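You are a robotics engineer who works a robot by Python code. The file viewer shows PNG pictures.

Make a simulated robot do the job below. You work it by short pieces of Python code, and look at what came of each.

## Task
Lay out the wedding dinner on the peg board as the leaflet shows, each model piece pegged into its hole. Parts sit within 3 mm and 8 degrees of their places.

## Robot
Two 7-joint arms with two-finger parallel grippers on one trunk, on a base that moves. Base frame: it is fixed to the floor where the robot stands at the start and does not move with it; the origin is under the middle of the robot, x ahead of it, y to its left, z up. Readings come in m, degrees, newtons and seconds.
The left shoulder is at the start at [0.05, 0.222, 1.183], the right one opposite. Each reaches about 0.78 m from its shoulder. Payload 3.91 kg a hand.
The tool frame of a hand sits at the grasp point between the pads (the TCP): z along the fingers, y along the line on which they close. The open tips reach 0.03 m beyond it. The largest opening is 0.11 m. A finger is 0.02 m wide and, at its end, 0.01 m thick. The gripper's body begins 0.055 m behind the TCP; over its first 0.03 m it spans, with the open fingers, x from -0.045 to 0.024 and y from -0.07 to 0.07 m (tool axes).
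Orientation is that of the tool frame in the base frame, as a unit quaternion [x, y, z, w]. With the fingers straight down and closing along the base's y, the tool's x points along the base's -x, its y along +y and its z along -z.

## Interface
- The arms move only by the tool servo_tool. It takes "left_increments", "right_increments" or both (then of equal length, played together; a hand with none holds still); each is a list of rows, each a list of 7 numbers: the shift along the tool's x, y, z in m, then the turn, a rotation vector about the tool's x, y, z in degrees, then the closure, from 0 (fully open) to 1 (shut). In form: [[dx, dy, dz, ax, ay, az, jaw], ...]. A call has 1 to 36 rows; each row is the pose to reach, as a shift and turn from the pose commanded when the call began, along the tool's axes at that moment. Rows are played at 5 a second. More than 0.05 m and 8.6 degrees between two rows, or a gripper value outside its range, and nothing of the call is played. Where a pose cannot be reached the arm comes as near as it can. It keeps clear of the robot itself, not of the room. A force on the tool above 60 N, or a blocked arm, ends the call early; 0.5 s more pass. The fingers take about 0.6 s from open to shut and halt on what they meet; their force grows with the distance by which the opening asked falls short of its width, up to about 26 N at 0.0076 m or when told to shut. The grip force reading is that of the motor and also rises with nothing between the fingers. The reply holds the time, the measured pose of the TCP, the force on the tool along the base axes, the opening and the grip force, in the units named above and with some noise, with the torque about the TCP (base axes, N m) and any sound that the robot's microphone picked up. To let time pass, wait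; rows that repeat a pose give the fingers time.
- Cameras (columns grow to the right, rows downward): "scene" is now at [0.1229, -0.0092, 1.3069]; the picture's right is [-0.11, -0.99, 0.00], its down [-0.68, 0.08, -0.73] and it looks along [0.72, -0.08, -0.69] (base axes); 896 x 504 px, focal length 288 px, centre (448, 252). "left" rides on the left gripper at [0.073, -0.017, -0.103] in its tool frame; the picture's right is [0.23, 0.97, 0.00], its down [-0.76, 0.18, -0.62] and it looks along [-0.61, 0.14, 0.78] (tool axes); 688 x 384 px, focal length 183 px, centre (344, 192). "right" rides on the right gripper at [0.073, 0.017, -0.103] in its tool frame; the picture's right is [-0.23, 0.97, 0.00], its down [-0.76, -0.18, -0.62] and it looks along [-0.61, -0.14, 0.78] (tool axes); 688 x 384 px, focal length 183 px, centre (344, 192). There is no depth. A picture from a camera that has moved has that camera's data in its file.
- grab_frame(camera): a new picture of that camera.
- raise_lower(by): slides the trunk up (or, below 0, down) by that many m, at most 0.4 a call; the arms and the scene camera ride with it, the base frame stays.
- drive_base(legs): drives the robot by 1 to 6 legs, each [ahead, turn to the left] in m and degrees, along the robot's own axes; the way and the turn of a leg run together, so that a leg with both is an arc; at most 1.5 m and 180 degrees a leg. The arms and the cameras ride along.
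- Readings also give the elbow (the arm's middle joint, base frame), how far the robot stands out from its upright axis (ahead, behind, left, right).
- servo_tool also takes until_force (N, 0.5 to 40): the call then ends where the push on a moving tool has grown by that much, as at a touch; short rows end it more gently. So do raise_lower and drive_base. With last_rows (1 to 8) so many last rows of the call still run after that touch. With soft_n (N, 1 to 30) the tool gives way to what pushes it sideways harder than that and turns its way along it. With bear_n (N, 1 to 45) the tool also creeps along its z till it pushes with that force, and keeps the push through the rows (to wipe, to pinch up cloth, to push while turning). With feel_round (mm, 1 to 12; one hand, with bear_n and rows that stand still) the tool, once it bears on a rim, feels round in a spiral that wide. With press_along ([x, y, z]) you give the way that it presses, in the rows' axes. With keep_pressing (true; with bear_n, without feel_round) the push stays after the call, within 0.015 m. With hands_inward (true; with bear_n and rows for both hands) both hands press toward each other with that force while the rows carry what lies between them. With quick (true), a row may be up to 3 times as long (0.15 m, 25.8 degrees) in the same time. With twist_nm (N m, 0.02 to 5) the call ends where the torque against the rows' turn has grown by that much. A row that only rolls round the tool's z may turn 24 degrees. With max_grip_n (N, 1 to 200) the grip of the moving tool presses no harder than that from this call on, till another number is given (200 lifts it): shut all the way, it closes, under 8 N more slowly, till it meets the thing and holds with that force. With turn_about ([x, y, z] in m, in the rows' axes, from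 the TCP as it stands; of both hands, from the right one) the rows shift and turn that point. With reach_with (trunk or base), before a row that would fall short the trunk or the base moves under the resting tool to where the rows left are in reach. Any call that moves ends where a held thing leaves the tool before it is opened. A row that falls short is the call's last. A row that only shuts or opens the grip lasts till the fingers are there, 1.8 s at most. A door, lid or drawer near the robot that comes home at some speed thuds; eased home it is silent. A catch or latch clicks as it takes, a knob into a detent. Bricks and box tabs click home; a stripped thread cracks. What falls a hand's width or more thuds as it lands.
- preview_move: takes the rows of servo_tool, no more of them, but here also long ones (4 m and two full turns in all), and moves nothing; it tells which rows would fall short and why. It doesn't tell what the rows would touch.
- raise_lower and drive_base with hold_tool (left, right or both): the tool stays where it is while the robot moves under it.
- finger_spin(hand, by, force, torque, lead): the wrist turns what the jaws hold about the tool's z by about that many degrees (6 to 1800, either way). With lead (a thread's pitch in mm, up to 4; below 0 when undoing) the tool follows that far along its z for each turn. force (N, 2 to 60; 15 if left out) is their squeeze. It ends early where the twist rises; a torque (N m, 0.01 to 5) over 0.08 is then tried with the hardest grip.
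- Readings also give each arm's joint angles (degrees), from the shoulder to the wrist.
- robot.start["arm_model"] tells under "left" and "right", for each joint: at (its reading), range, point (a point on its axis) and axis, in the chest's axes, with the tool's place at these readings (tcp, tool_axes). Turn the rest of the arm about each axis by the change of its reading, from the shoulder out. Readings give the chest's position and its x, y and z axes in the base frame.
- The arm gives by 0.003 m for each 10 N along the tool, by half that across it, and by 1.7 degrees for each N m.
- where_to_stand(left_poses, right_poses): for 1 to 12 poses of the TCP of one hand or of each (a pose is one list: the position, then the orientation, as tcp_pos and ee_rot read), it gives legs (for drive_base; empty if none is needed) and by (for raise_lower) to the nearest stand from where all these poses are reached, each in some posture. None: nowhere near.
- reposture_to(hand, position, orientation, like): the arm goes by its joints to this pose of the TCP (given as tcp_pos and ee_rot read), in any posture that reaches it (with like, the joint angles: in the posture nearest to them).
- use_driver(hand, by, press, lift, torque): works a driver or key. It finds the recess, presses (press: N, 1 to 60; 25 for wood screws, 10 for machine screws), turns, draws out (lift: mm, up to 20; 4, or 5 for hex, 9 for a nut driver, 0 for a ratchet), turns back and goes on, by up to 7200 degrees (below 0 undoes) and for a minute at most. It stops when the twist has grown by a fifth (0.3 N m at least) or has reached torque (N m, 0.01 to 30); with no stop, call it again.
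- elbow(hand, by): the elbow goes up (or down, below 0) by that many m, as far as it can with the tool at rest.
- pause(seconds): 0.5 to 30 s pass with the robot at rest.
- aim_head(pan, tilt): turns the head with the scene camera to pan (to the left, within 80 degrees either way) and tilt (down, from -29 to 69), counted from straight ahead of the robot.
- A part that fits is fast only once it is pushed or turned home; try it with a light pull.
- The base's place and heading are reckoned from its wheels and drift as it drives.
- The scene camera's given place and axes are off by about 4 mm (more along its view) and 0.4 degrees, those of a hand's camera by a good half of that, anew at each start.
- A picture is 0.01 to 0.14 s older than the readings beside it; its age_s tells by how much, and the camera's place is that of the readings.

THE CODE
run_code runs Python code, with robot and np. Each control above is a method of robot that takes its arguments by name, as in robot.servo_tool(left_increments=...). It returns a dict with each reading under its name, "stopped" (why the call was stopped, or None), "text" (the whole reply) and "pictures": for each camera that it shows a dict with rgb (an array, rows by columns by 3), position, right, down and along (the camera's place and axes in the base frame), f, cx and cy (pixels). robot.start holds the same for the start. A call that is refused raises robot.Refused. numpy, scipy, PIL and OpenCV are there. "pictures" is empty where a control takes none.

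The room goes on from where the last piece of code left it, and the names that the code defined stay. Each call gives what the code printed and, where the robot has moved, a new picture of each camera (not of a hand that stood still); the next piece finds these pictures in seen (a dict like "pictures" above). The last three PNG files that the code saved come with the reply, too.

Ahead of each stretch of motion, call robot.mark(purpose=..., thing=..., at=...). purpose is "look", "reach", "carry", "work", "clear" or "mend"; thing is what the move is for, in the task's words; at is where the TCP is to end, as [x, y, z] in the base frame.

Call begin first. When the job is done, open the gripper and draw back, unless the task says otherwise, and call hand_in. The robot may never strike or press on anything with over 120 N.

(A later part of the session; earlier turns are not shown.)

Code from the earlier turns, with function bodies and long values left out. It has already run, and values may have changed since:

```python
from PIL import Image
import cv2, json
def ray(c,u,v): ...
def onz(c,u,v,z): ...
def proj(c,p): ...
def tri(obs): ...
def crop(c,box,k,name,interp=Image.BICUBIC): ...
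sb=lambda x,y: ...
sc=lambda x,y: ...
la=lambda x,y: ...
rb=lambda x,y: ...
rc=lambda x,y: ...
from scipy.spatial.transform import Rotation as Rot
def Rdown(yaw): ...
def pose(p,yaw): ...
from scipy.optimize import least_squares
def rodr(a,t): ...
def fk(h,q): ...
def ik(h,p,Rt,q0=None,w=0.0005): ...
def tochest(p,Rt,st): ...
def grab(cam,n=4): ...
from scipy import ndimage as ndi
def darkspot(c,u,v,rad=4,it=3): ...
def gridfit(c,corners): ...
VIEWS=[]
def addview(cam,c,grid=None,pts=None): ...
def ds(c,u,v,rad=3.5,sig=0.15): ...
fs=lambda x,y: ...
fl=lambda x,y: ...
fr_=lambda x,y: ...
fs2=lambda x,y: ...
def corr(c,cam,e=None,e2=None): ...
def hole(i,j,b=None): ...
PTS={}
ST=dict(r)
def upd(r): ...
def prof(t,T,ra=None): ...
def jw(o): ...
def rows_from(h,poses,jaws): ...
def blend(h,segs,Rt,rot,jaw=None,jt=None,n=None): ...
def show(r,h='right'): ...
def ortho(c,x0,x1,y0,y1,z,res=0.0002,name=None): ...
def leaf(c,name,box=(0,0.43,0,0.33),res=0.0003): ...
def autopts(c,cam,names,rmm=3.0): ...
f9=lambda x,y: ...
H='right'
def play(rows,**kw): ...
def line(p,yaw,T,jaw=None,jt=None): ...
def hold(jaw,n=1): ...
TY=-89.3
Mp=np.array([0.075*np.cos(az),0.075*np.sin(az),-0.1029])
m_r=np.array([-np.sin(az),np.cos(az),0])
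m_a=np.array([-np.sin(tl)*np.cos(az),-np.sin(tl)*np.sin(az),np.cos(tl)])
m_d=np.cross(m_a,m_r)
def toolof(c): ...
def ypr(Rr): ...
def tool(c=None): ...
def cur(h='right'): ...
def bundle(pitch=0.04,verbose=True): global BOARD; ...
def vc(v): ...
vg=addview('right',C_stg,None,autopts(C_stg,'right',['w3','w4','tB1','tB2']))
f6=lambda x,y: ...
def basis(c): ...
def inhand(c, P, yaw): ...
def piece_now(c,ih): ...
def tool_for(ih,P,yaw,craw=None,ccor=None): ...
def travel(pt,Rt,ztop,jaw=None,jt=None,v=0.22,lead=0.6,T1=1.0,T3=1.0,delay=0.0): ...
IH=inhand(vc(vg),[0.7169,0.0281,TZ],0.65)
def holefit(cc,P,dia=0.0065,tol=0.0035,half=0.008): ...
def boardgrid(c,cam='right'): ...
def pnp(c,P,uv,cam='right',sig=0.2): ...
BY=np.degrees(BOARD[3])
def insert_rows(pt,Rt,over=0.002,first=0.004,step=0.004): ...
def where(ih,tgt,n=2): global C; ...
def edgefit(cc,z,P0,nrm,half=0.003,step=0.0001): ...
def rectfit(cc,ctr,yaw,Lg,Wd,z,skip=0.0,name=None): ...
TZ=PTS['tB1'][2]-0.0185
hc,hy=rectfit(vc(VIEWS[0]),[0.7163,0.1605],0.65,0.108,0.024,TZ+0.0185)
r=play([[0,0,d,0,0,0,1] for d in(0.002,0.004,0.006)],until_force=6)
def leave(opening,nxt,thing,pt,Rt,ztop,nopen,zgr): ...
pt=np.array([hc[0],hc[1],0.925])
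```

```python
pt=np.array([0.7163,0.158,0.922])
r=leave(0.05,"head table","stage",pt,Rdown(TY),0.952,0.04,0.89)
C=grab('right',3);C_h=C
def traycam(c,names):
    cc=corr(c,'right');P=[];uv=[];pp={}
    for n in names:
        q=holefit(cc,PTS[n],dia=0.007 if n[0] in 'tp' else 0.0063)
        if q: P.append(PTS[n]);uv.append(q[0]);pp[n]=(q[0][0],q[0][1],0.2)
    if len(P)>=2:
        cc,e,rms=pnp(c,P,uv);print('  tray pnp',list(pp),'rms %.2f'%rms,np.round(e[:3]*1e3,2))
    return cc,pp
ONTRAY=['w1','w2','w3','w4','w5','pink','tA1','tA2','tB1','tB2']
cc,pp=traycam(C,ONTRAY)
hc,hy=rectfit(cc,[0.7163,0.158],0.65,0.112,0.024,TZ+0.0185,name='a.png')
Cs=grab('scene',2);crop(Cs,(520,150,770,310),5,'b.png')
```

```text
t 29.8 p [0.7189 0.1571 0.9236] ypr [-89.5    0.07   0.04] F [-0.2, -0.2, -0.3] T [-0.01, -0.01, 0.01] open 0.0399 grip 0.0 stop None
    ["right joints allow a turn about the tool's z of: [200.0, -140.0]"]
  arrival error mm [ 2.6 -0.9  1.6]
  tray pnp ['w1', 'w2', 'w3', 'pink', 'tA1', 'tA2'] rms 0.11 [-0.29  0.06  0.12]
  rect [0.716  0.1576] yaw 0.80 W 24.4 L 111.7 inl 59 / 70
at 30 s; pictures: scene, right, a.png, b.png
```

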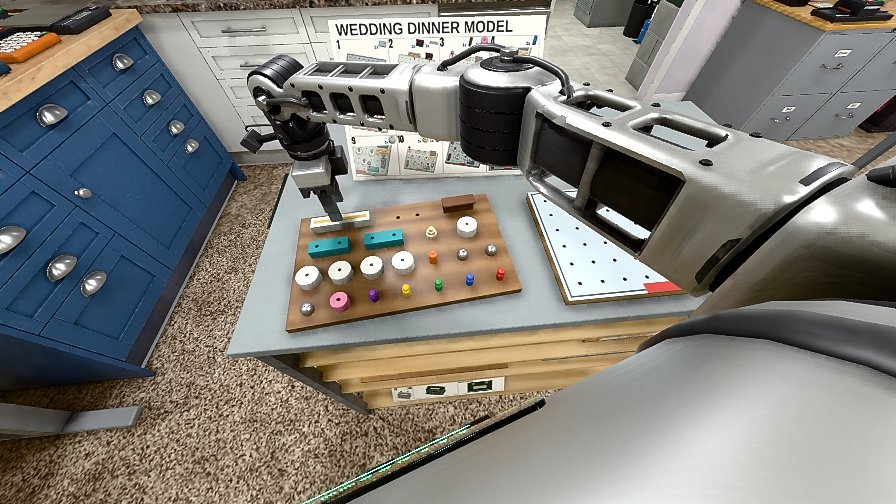

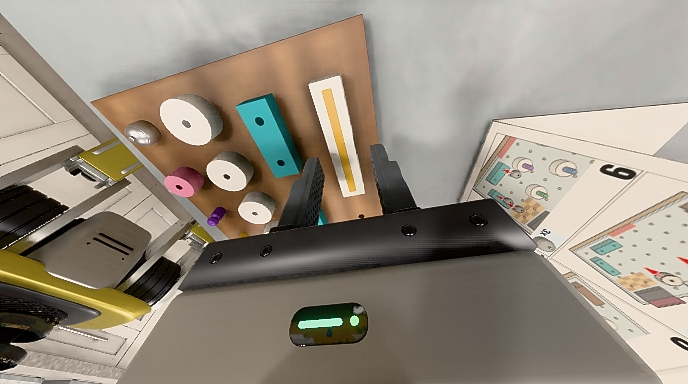

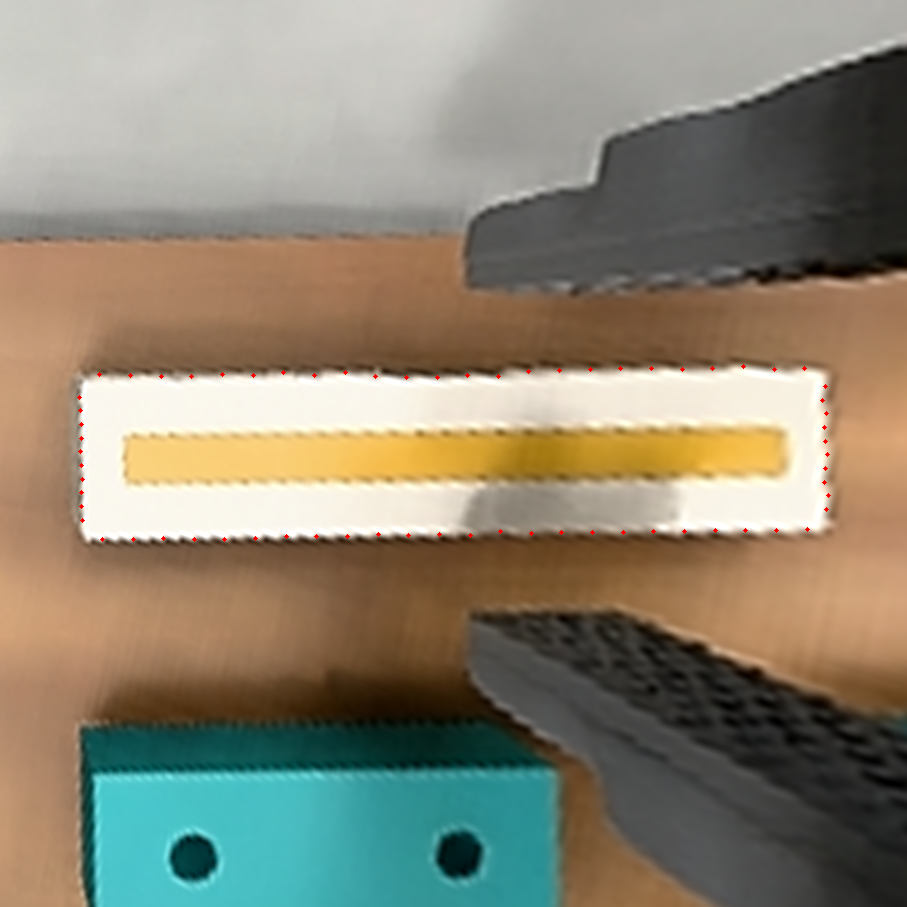

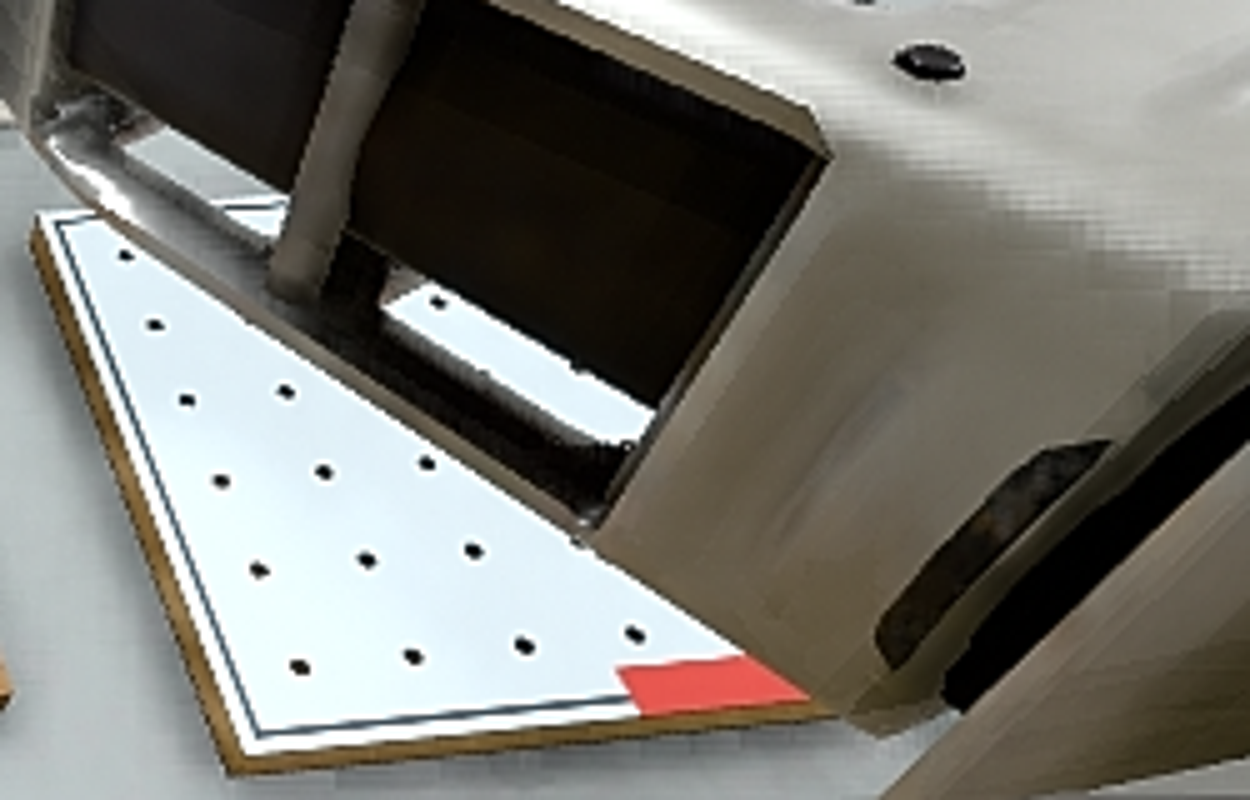

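```python
def mount():
    c=dict(position=Mp,right=m_r,down=m_d,along=m_a);return corr(c,'right')
def truetool(cc):
    m=mount();Rr=Rot.from_matrix(basis(cc)@basis(m).T);return cc['position']-Rr.apply(m['position']),Rr
def intool(ih):
    m=mount();return m['position']+basis(m)@ih['p']
print('stage in tool',intool(IH)*1e3)
def descend(cc,P,yaw,T=1.0):
    p1,R1=truetool(cc);p0,R0=cur();d=np.array(P)-p1;Rt=Rdown(yaw)*R1.inv()*R0
    print('  descend by',np.round(d*1e3,1))
    return blend(H,[([d[0],d[1],0],0,T*0.6),([0,0,d[2]],0,T)],Rt,(0,T*0.6))
r=play(descend(cc,[*hc,TZ+0.034],hy-90));show(r)
r=play(hold(1.0));show(r)
C=grab('right',3);cc,pp=traycam(C,ONTRAY)
hc,hy=rectfit(cc,hc,hy,0.112,0.024,TZ+0.0185,skip=0.014,name='a.png')
IH=inhand(cc,[*hc,TZ],hy);print('in tool',intool(IH)*1e3)
vg=addview('right',C,None,pp)
```

```text
stage in tool [-1.0021 -0.192  33.2099]
  descend by [ -2.7   0.5 -33.9]
t 31.1 p [0.7163 0.1591 0.8905] ypr [-89.48   0.03   0.08] F [-0.7, 0.7, -0.2] T [0.03, 0.0, -0.01] open 0.0399 grip 0.0 stop None
    ["right joints allow a turn about the tool's z of: [200.0, -140.0]"]
t 31.7 p [0.7163 0.159  0.8905] ypr [-89.48   0.01   0.08] F [-0.1, 0.8, 0.2] T [-0.05, 0.0, -0.02] open 0.0228 grip 26.3 stop None
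    ["right joints allow a turn about the tool's z of: [200.0, -140.0]"]
  tray pnp ['w1', 'w2', 'pink', 'tA1', 'tA2'] rms 0.06 [-0.32 -0.02  1.24]
  rect [0.7163 0.1576] yaw 0.64 W 24.2 L 111.5 inl 40 / 51
in tool [-0.8455  0.2515 33.8374]
at 32 s; pictures: scene, right, a.png
```

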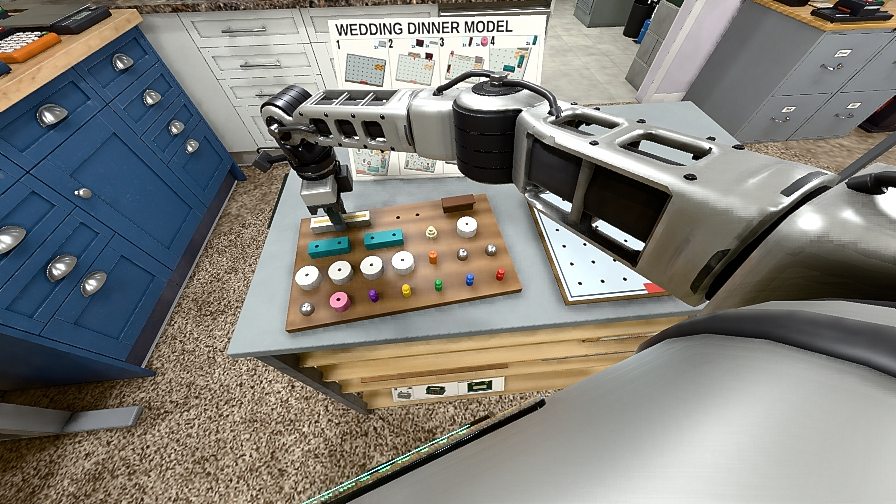

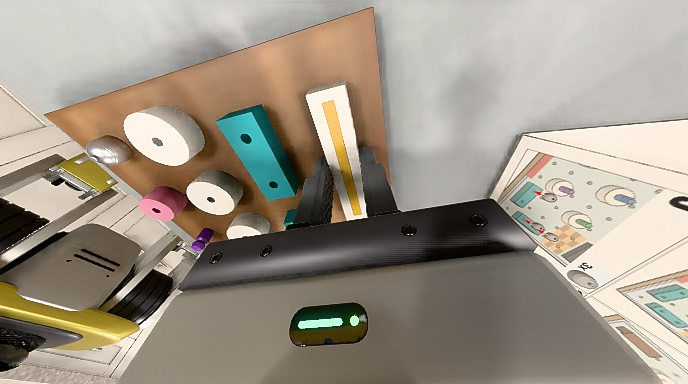

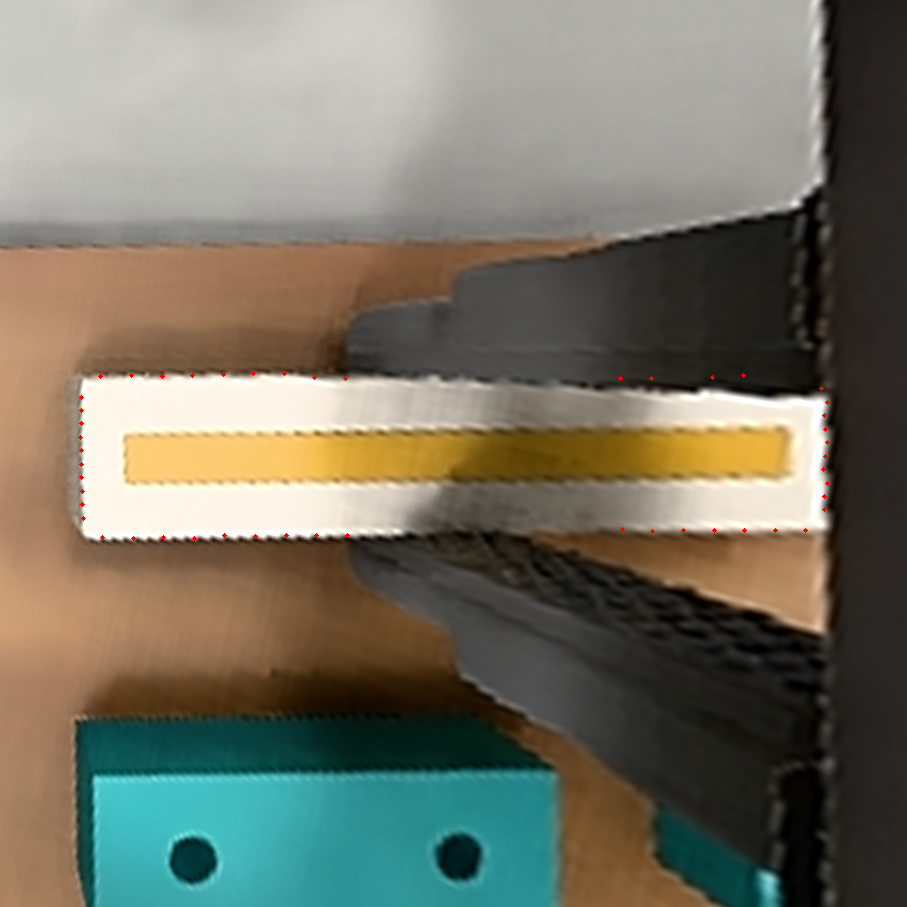

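```python
def carry(thing,ih,tgt,yaw,cc,ztop,hov=0.015):
    global C
    pt,Rt=tool_for(ih,np.array(tgt)+[0,0,hov],yaw,C,cc)
    robot.mark(purpose="carry",thing=thing,at=[float(pt[0]),float(pt[1]),float(pt[2]-hov)])
    r=play(travel(pt,Rt,ztop));show(r)
    return r
def lower(ih,tgt,yaw,cc,F=6,step=0.004):
    pt,Rt=tool_for(ih,np.array(tgt),yaw,C,cc)
    r=play(insert_rows(pt,Rt,over=0.005,step=step),until_force=F);show(r);return r
def show(r,h='right'):
    p,Rr=cur(h)
    print('t %.1f'%ST['t'],'p',p,'ypr',ypr(Rr),'F',ST[h+'_force'],'open',ST[h+'_opening'],'grip',ST[h+'_grasp_force'],'stop',(r['stopped'] or '')[:75])
    extra=[l for l in r['text'].split('\n') if not any(l.startswith(k) for k in('t:','left','right','trunk','robot x','stands','chest','head','stopped in'))]
    if extra: print('   ',extra)
tg=hole(3,5)
carry("head table",IH,tg,BY,cc,0.94)
cc,g=where(IH,tg,3);vh=addview('right',C,g,None)
crop(C,(150,0,550,250),3,'a.png')
hc2,hy2=rectfit(cc,piece_now(cc,IH)[0],BY,0.112,0.024,piece_now(cc,IH)[0][2]+0.0185,skip=0.014);print('slip',(hc2-piece_now(cc,IH)[0][:2])*1e3)
if np.linalg.norm(hc2-piece_now(cc,IH)[0][:2])<0.0006:
    lower(IH,tg,BY,cc);cc,g=where(IH,tg)
```

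```text
t 36.2 p [ 0.6953 -0.3813  0.9054] ypr [-94.09   0.18   0.04] F [-0.7, -0.5, -0.4] open 0.0228 grip 25.8 stop 
  holes 24 rms 0.06 off mm [ 0.65 -0.01 13.12] ypr [0.3  0.06 0.13]
  rect [ 0.6965 -0.3818] yaw -3.85 W 23.6 L 111.4 inl 38 / 52
slip [-0.2052  0.0778]
t 37.7 p [ 0.6967 -0.3818  0.9023] ypr [-94.39   0.13  -0.01] F [-1.7, 0.5, 0.4] open 0.0228 grip 26.1 stop stopped in row 5 (right hand): the force on the tool changed by as much as 
  holes 21 rms 0.05 off mm [ 0.71 -0.24  8.25] ypr [-0.12  0.1   0.15]
at 38 s; pictures: scene, right, a.png
```

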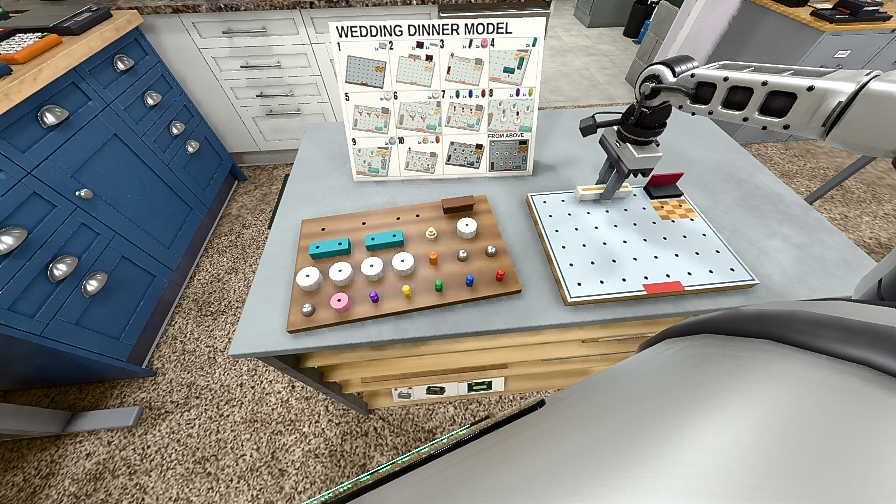

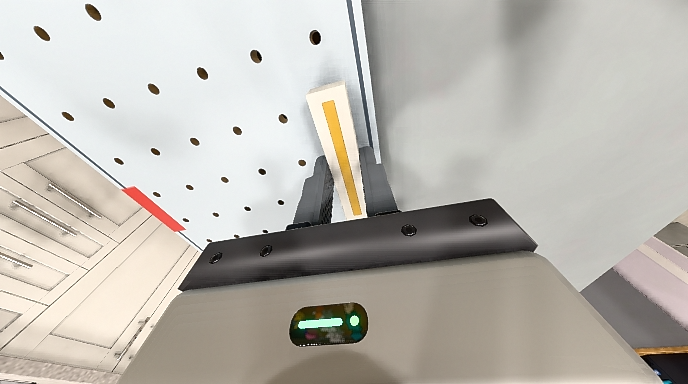

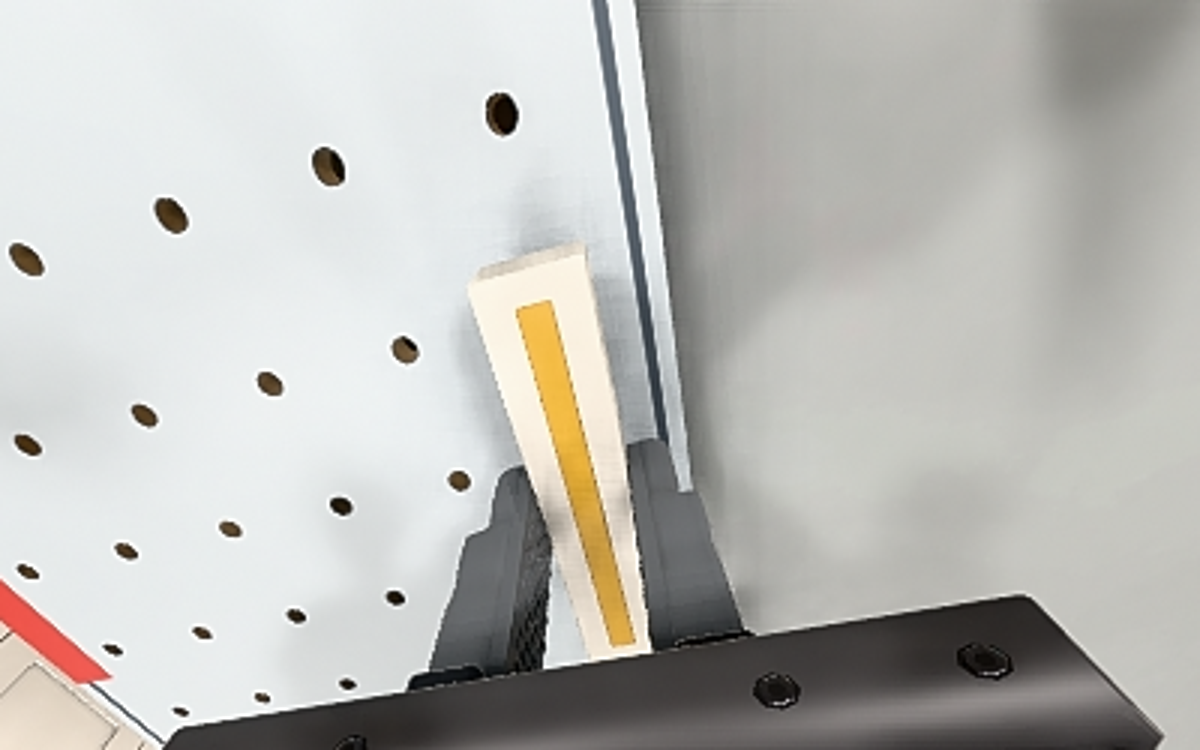

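```python
def nudge(ih,tgt,yaw,cc,bias=(0,0),F=6):
    pt,Rt=tool_for(ih,np.array(tgt)+[*bias,0],yaw,C,cc);p0,R0=cur();print('  nudge',np.round((pt-p0)*1e3,2))
    dz=p0[2]-pt[2]
    poses=[(np.r_[pt[:2],p0[2]+0.0003],Rt)]+[(np.r_[pt[:2],p0[2]-d],Rt) for d in (0.001,0.004,dz,dz+0.005)]
    r=play(rows_from(H,poses,[1.0]*5),until_force=F);show(r);return r
nudge(IH,tg,BY,cc,(-0.0002,0));cc,g=where(IH,tg)
```

```text
nudge [-0.96  0.34 -8.25]
t 39.4 p [ 0.6964 -0.3813  0.8925] ypr [-94.38  -0.16   0.13] F [-2.8, 0.8, -0.2] open 0.0228 grip 26.1 stop stopped in row 5 (right hand): the force on the tool changed by as much as 
  holes 20 rms 0.04 off mm [ 0.61 -0.24  0.3 ] ypr [ 0.01  0.01 -0.16]
at 39 s; pictures: scene, right
```

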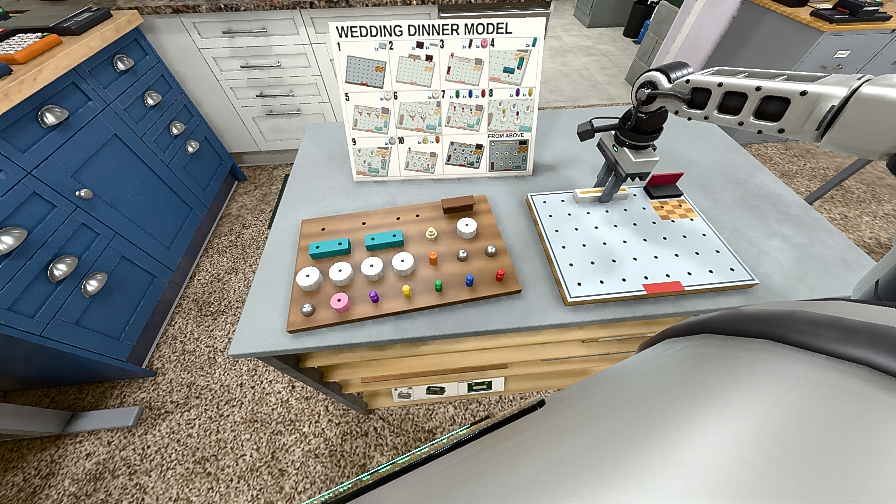

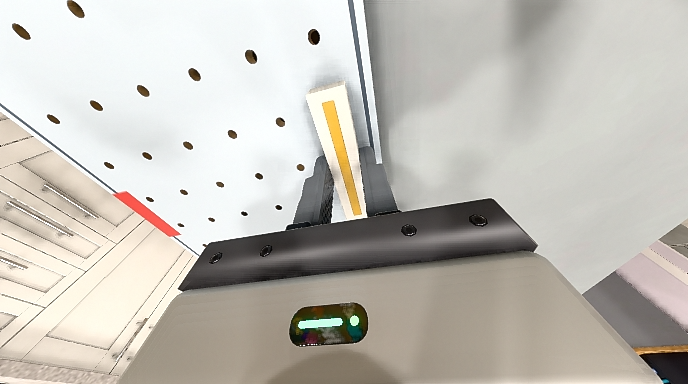

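```python
vs=addview('right',C,g,None)
r=leave(0.04,"bar","head table",np.array([0.716,-0.077,0.928]),Rdown(TY),0.935,0.04,0.89)
C=grab('right',3);C_b=C
Cs=grab('scene',3)
for n,(x,y) in dict(sh1=(0.7169,0.0477),sh2=(0.7173,0.0077),hh1=(0.7155,0.1976),hh2=(0.7165,0.1176)).items(): PTS[n]=np.array([x,y,TZ])
cc,pp=traycam(C,['w3','w4','w5','tB1','tB2'])
for n in ('sh1','sh2'):
    q=holefit(cc,PTS[n]);print(n,q and (onz(cc,*q[0],TZ),q[1]))
bc,by=rectfit(cc,[0.716,-0.077],0.65,0.066,0.025,TZ+0.026,name='a.png')
crop(C,(250,40,450,230),6,'b.png')
```

```text
t 43.3 p [ 0.7141 -0.0766  0.9269] ypr [-89.47  -0.19   0.13] F [-0.1, 0.2, 0.2] open 0.0396 grip 0.0 stop 
  arrival error mm [-1.9  0.4 -1.1]
sh1 None
sh2 None
  rect [ 0.7158 -0.078 ] yaw 0.64 W 25.0 L 65.8 inl 52 / 70
at 43 s; pictures: scene, right, a.png, b.png
```

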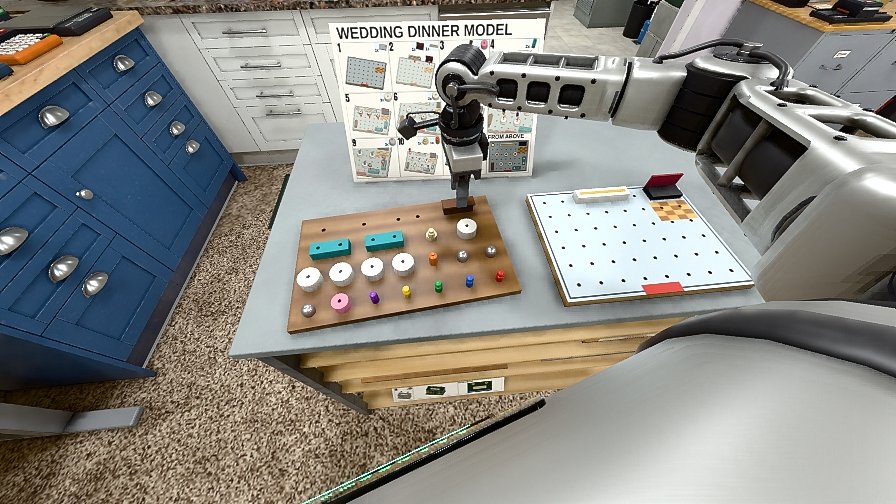

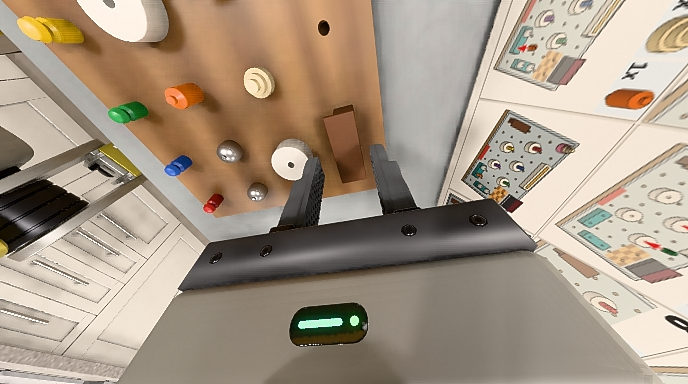

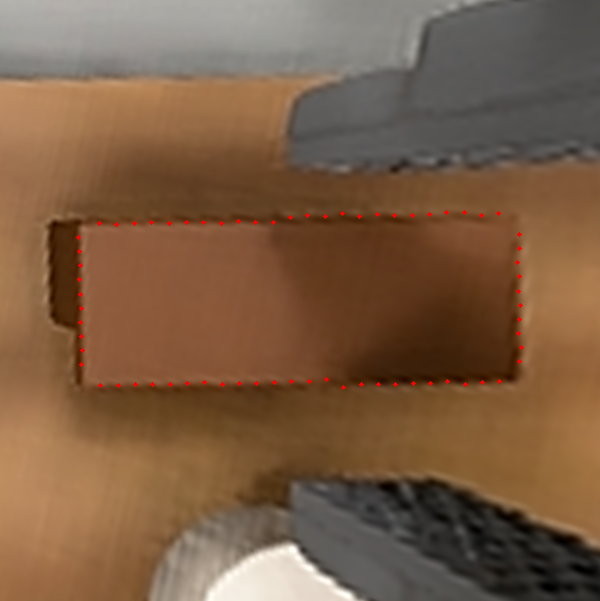

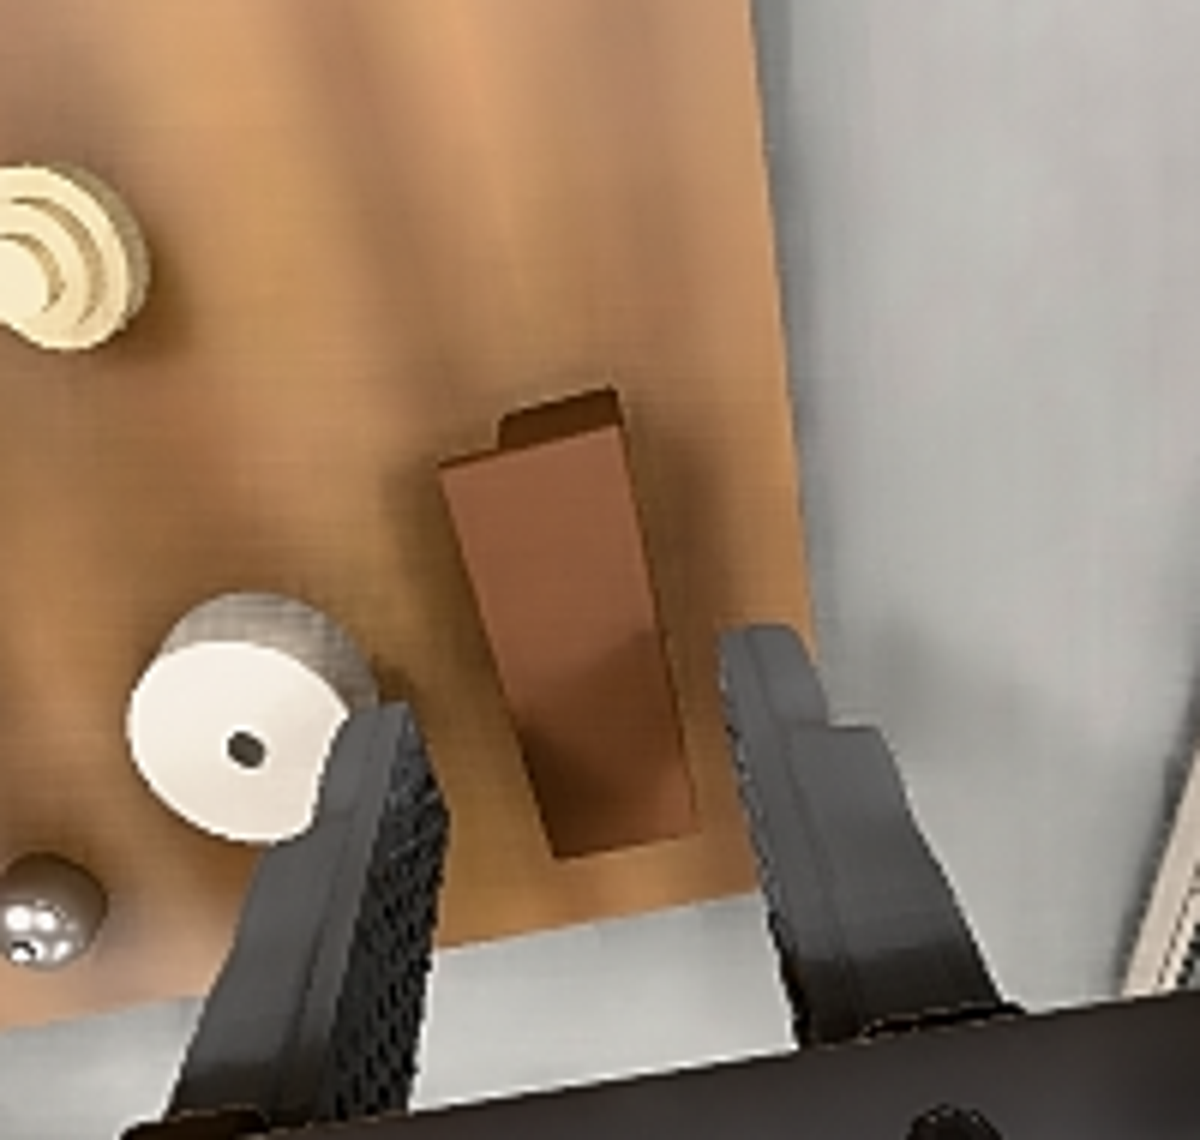

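```python
fb=lambda x,y:(250+x/6,40+y/6)
print([onz(cc,*fb(*p),TZ) for p in [(503,415),(613,385)]])
q=darkspot(C,323,28,10);print(onz(cc,*q[0],TZ))
for d in (0.005,0.0055,0.006,0.007,0.008): print(d,holefit(cc,PTS['sh2'],dia=d))
ortho(cc,0.69,0.745,-0.06,0.02,TZ,0.0001,'a.png')
print(ST['chest position'],ST['right_joint angles'])
```

```text
[array([ 0.7103, -0.0468,  0.8556]), array([ 0.7272, -0.0464,  0.8556])]
[0.7171 0.0075 0.8556]
0.005 None
0.0055 None
0.006 None
0.007 (array([323.821 ,  28.1783]), np.float64(0.008214724333230157))
0.008 (array([323.821 ,  28.1783]), np.float64(0.008214724333230157))
[0.1922, 0.021, 1.1879] [77.7, 40.5, -85.4, 88.2, -99.5, 86.4, -31.2]
at 43 s; pictures: a.png
```

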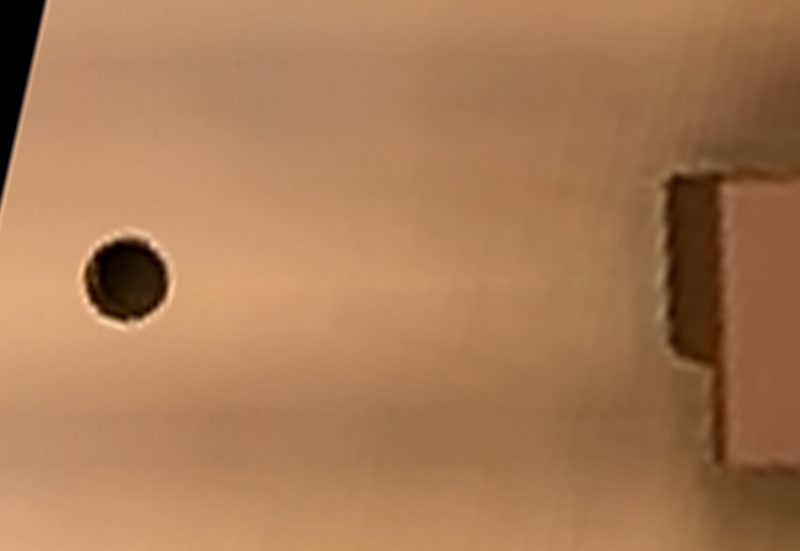

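```python
PTS['sh2']=np.array([0.7171,0.0075,TZ])
def traycam(c,names):
    cc=corr(c,'right');P=[];uv=[];pp={}
    for n in names:
        q=holefit(cc,PTS[n],dia=0.0082 if n[:2] in('sh','hh','th') else 0.007 if n[0] in 'tp' else 0.0063)
        if q: P.append(PTS[n]);uv.append(q[0]);pp[n]=(q[0][0],q[0][1],0.2)
    if len(P)>=1:
        cc,e,rms=pnp(c,P,uv);print('  tray pnp',list(pp),'rms %.2f'%rms,np.round(e[:3]*1e3,2))
    return cc,pp
cc,pp=traycam(C,['w5','sh2']);addview('right',C,None,pp)
bc,by=rectfit(cc,bc,by,0.066,0.025,TZ+0.026)
r=play(descend(cc,[*bc,TZ+0.036],by-90));show(r)
r=play(hold(1.0));show(r)
C=grab('right',3);cc,pp=traycam(C,['w5','sh2'])
bc,by=rectfit(cc,bc,by,0.066,0.025,TZ+0.026,skip=0.012,name='a.png')
IH=inhand(cc,[bc[0]+0.0028,bc[1],TZ],by);print('in tool',intool(IH)*1e3)
tg=hole(0,0.5)
pt,Rt=tool_for(IH,tg+[0,0,0.015],BY+90,C,cc);print(pt,ypr(Rt))
pv=robot.preview_move(right_increments=travel(pt,Rt,0.942))['text'];print(pv)
if 'every row' in pv and abs(ST['right_opening']-0.024)<0.003:
    carry("bar",IH,tg,BY+90,cc,0.942)
    cc,g=where(IH,tg,3);vh=addview('right',C,g,None)
    Pn,Rn=piece_now(cc,IH);top=Pn+Rn.apply([-0.0028,0,0.026])
    b2,y2=rectfit(cc,top,BY+90,0.066,0.025,top[2],skip=0.012,name='b.png');print('slip',(b2-top[:2])*1e3)
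```

```text
tray pnp ['w5', 'sh2'] rms 0.21 [ 0.08 -0.76  0.78]
  rect [ 0.7156 -0.0773] yaw 0.50 W 24.0 L 65.3 inl 57 / 70
  descend by [  1.4  -0.8 -34.2]
t 44.6 p [ 0.7159 -0.0764  0.8942] ypr [-89.49  -0.22   0.06] F [0.6, -0.4, -0.1] open 0.0396 grip 0.1 stop 
t 45.2 p [ 0.7162 -0.076   0.8932] ypr [-89.49   0.42   0.22] F [0.0, -0.5, 0.5] open 0.0242 grip 25.9 stop 
  tray pnp ['w5', 'sh2'] rms 0.21 [-0.61 -0.03  1.31]
  rect [ 0.7154 -0.0775] yaw 0.46 W 24.2 L 65.2 inl 39 / 44
in tool [-1.1866  2.537  36.5152]
[ 0.5237 -0.2508  0.9111] [-4.18  0.42  0.22]
every row is in reach
t 49.3 p [ 0.5234 -0.2525  0.9123] ypr [-4.02  0.6  -0.52] F [0.4, 0.4, -0.1] open 0.0242 grip 26.4 stop 
  holes 18 rms 0.06 off mm [-1.08 -1.41 16.56] ypr [90.08  0.69  0.15]
  rect [ 0.5242 -0.2525] yaw 86.22 W 25.2 L 64.9 inl 35 / 43
slip [-0.0578  0.4022]
at 49 s; pictures: scene, right, a.png, b.png
```

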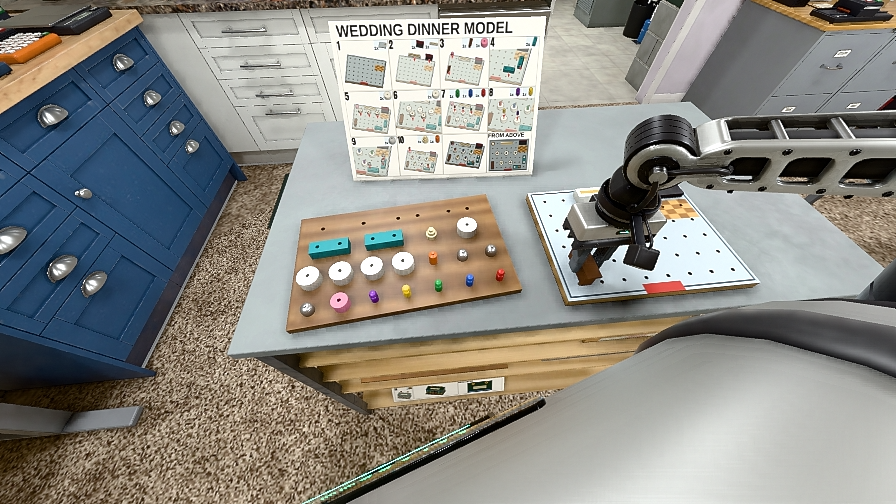

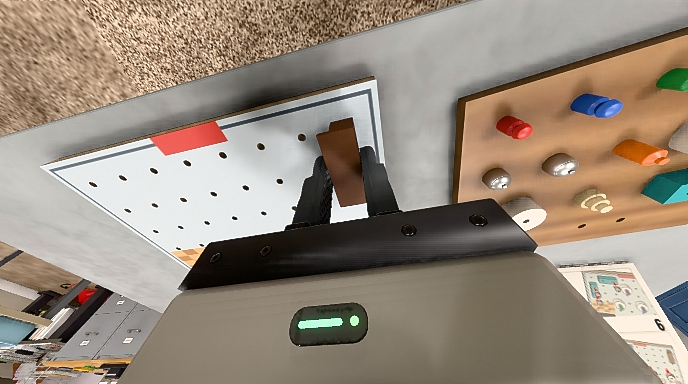

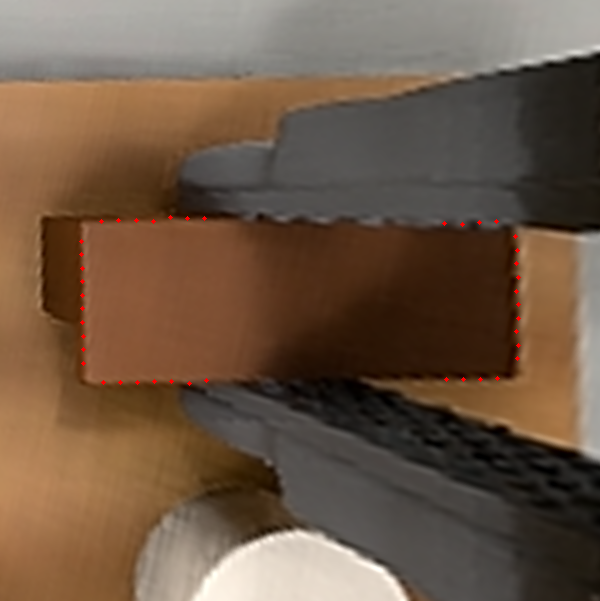

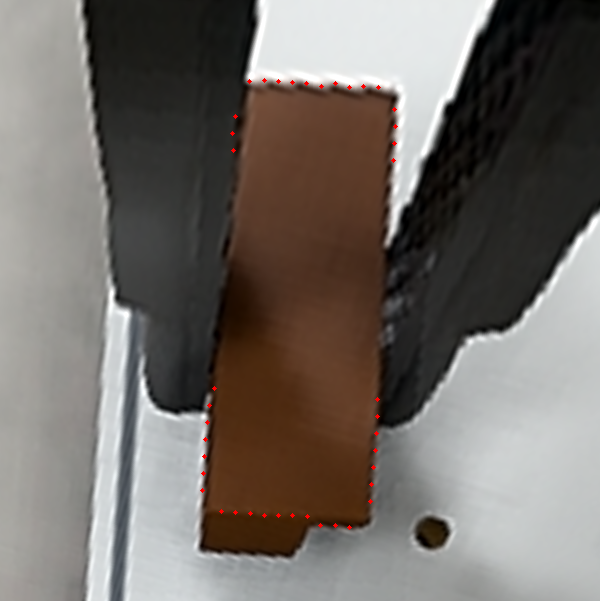

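```python
LOG=[]
def seat(ih,tgt,yaw,cc,F=6,wh=None,tries=3):
    wh=wh or (lambda:where(ih,tgt)[0])
    lower(ih,tgt,yaw,cc,F);cc=wh()
    for k in range(tries):
        off=piece_now(cc,ih)[0]-tgt;LOG.append((np.array(tgt),k,off))
        if off[2]<0.0015: break
        if np.linalg.norm(off[:2])<0.0004 and k>0: print('blocked though centred');break
        nudge(ih,tgt,yaw,cc,F=F);cc=wh()
    return cc
cc=seat(IH,tg,BY+90,cc)
crop(C,(250,60,450,230),5,'a.png')
```

```text
t 50.9 p [ 0.5256 -0.2518  0.9052] ypr [-3.94  0.5   0.42] F [-0.1, 0.5, 0.6] open 0.0242 grip 25.9 stop stopped in row 5 (right hand): the force on the tool changed by as much as 
  holes 18 rms 0.06 off mm [ 0.66 -0.52 10.25] ypr [90.09 -0.2   0.03]
  nudge [ -0.68   0.66 -10.25]
t 52.1 p [ 0.5245 -0.2519  0.9046] ypr [-3.98  0.43  0.22] F [0.9, -0.5, -0.1] open 0.0242 grip 26.5 stop stopped in row 4 (right hand): the force on the tool changed by as much as 
  holes 18 rms 0.05 off mm [0.63 0.18 9.34] ypr [90.08 -0.09 -0.01]
  nudge [-0.63 -0.12 -9.33]
t 53.5 p [ 0.5239 -0.2512  0.9057] ypr [-4.04  0.25  0.38] F [2.0, -0.5, 0.1] open 0.0242 grip 26.1 stop stopped in row 4 (right hand): the force on the tool changed by as much as 
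  holes 18 rms 0.06 off mm [-0.53  0.17 10.01] ypr [90.08 -0.2  -0.2 ]
  nudge [  0.66  -0.05 -10.  ]
t 54.8 p [ 0.5249 -0.2507  0.9054] ypr [-4.56  0.54  0.11] F [-0.5, 0.0, 0.2] open 0.0242 grip 26.0 stop stopped in row 4 (right hand): the force on the tool changed by as much as 
  holes 17 rms 0.06 off mm [-0.81 -0.39 10.13] ypr [89.6   0.15  0.15]
at 55 s; pictures: scene, right, a.png
```

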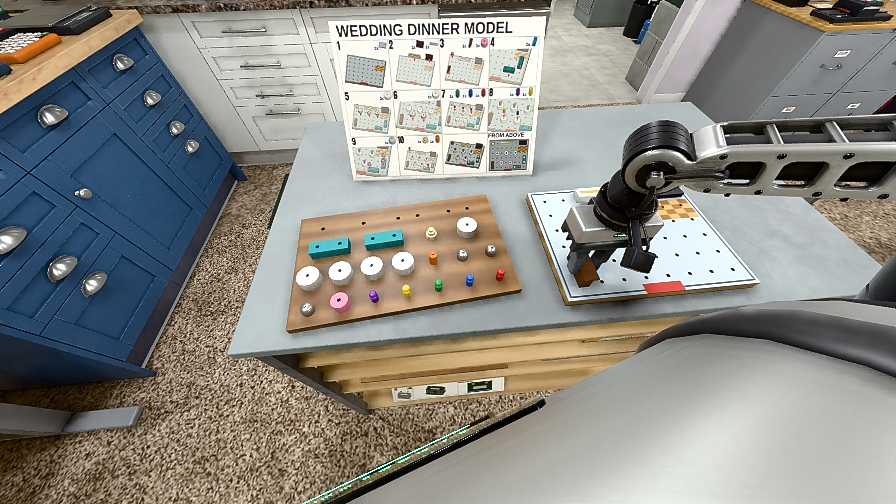

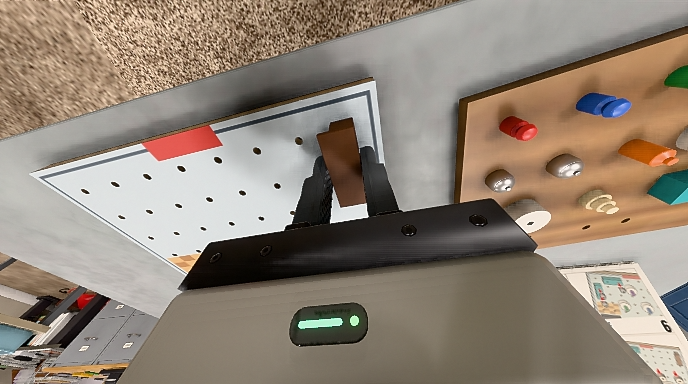

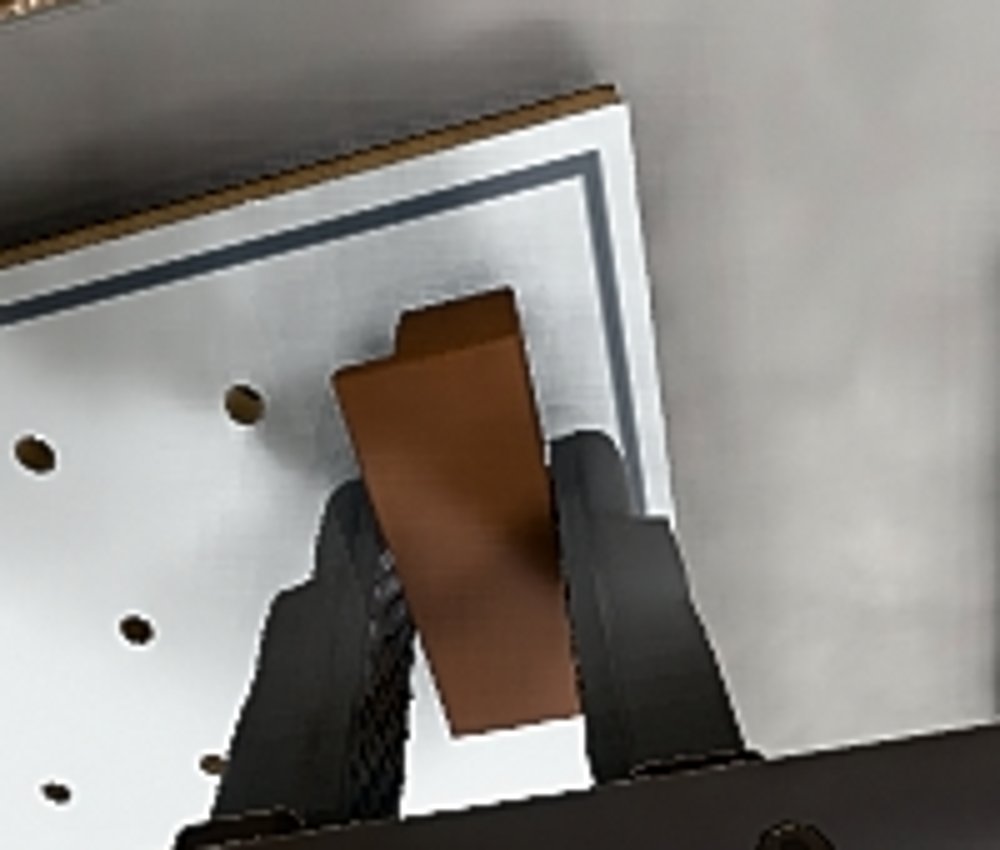

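```python
robot.mark(purpose="work",thing="bar",at=[0.525,-0.251,0.895])
r=play(hold(1.0,1),bear_n=8,feel_round=4);show(r);print(r['stopped'])
cc,g=where(IH,tg)
crop(C,(250,60,450,230),5,'a.png')
```

```text
t 63.4 p [ 0.5227 -0.2519  0.8976] ypr [-3.92  0.19  0.81] F [-0.2, 1.4, 0.1] open 0.0242 grip 25.9 stop stopped in row 1 (right hand): it sank and bears again, or is held from two
    ['the right tool went since the first touch: [-0.0016, -0.0009, 0.0002]']
stopped in row 1 (right hand): it sank and bears again, or is held from two sides; the commanded pose is now the measured one
  holes 18 rms 0.06 off mm [-0.22 -0.05  2.21] ypr [90.04 -0.7  -0.27]
at 63 s; pictures: scene, right, a.png
```

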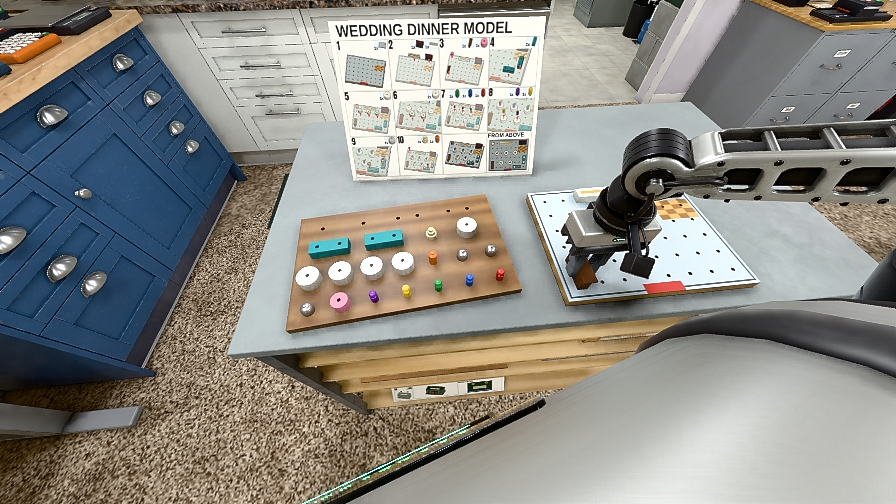

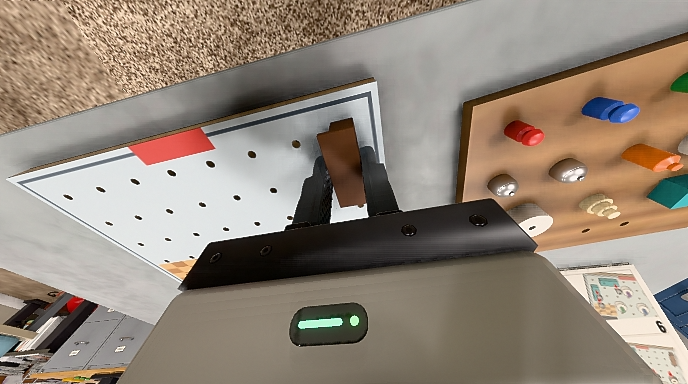

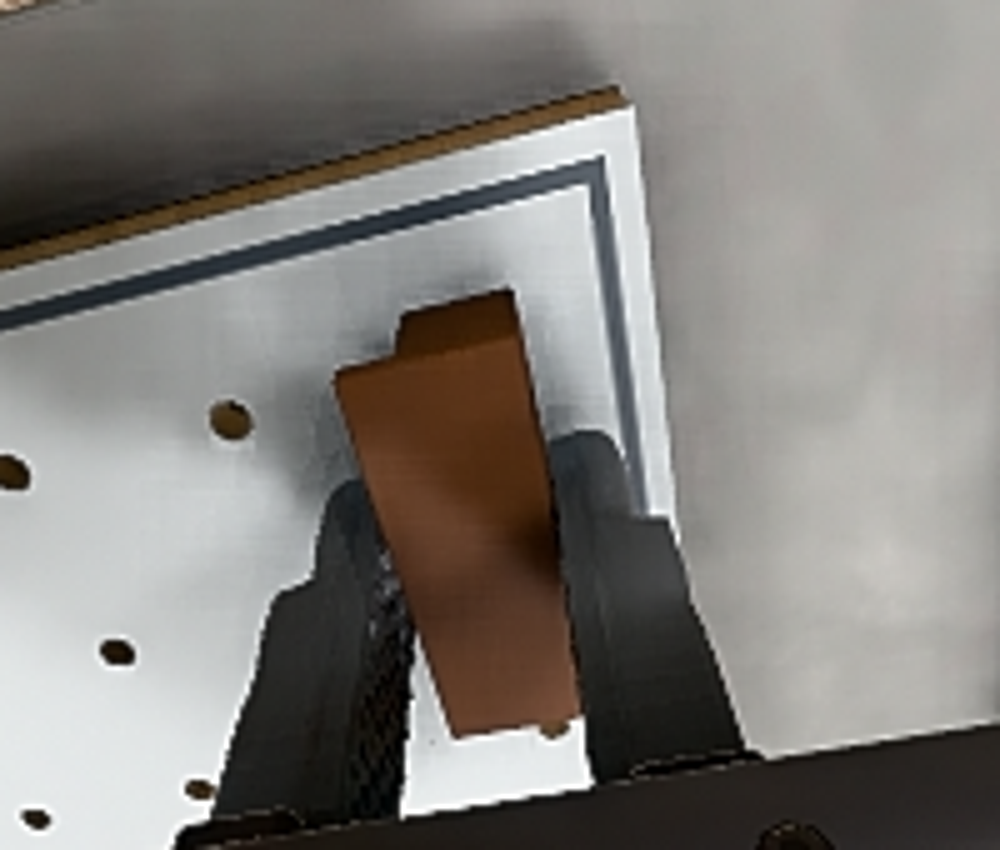

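```python
r=play([[0,0,d,0,0,0,1] for d in(0.003,0.006,0.009)],until_force=8);show(r)
cc,g=where(IH,tg)
```

```text
t 64.5 p [ 0.5231 -0.2517  0.8973] ypr [-3.9   0.09  0.69] F [0.1, -0.1, 0.3] open 0.0242 grip 26.2 stop stopped in row 3 (right hand): the force on the tool changed by as much as 
  holes 18 rms 0.06 off mm [ 0.14 -0.    1.83] ypr [90.08 -0.55 -0.4 ]
at 65 s; pictures: scene
```

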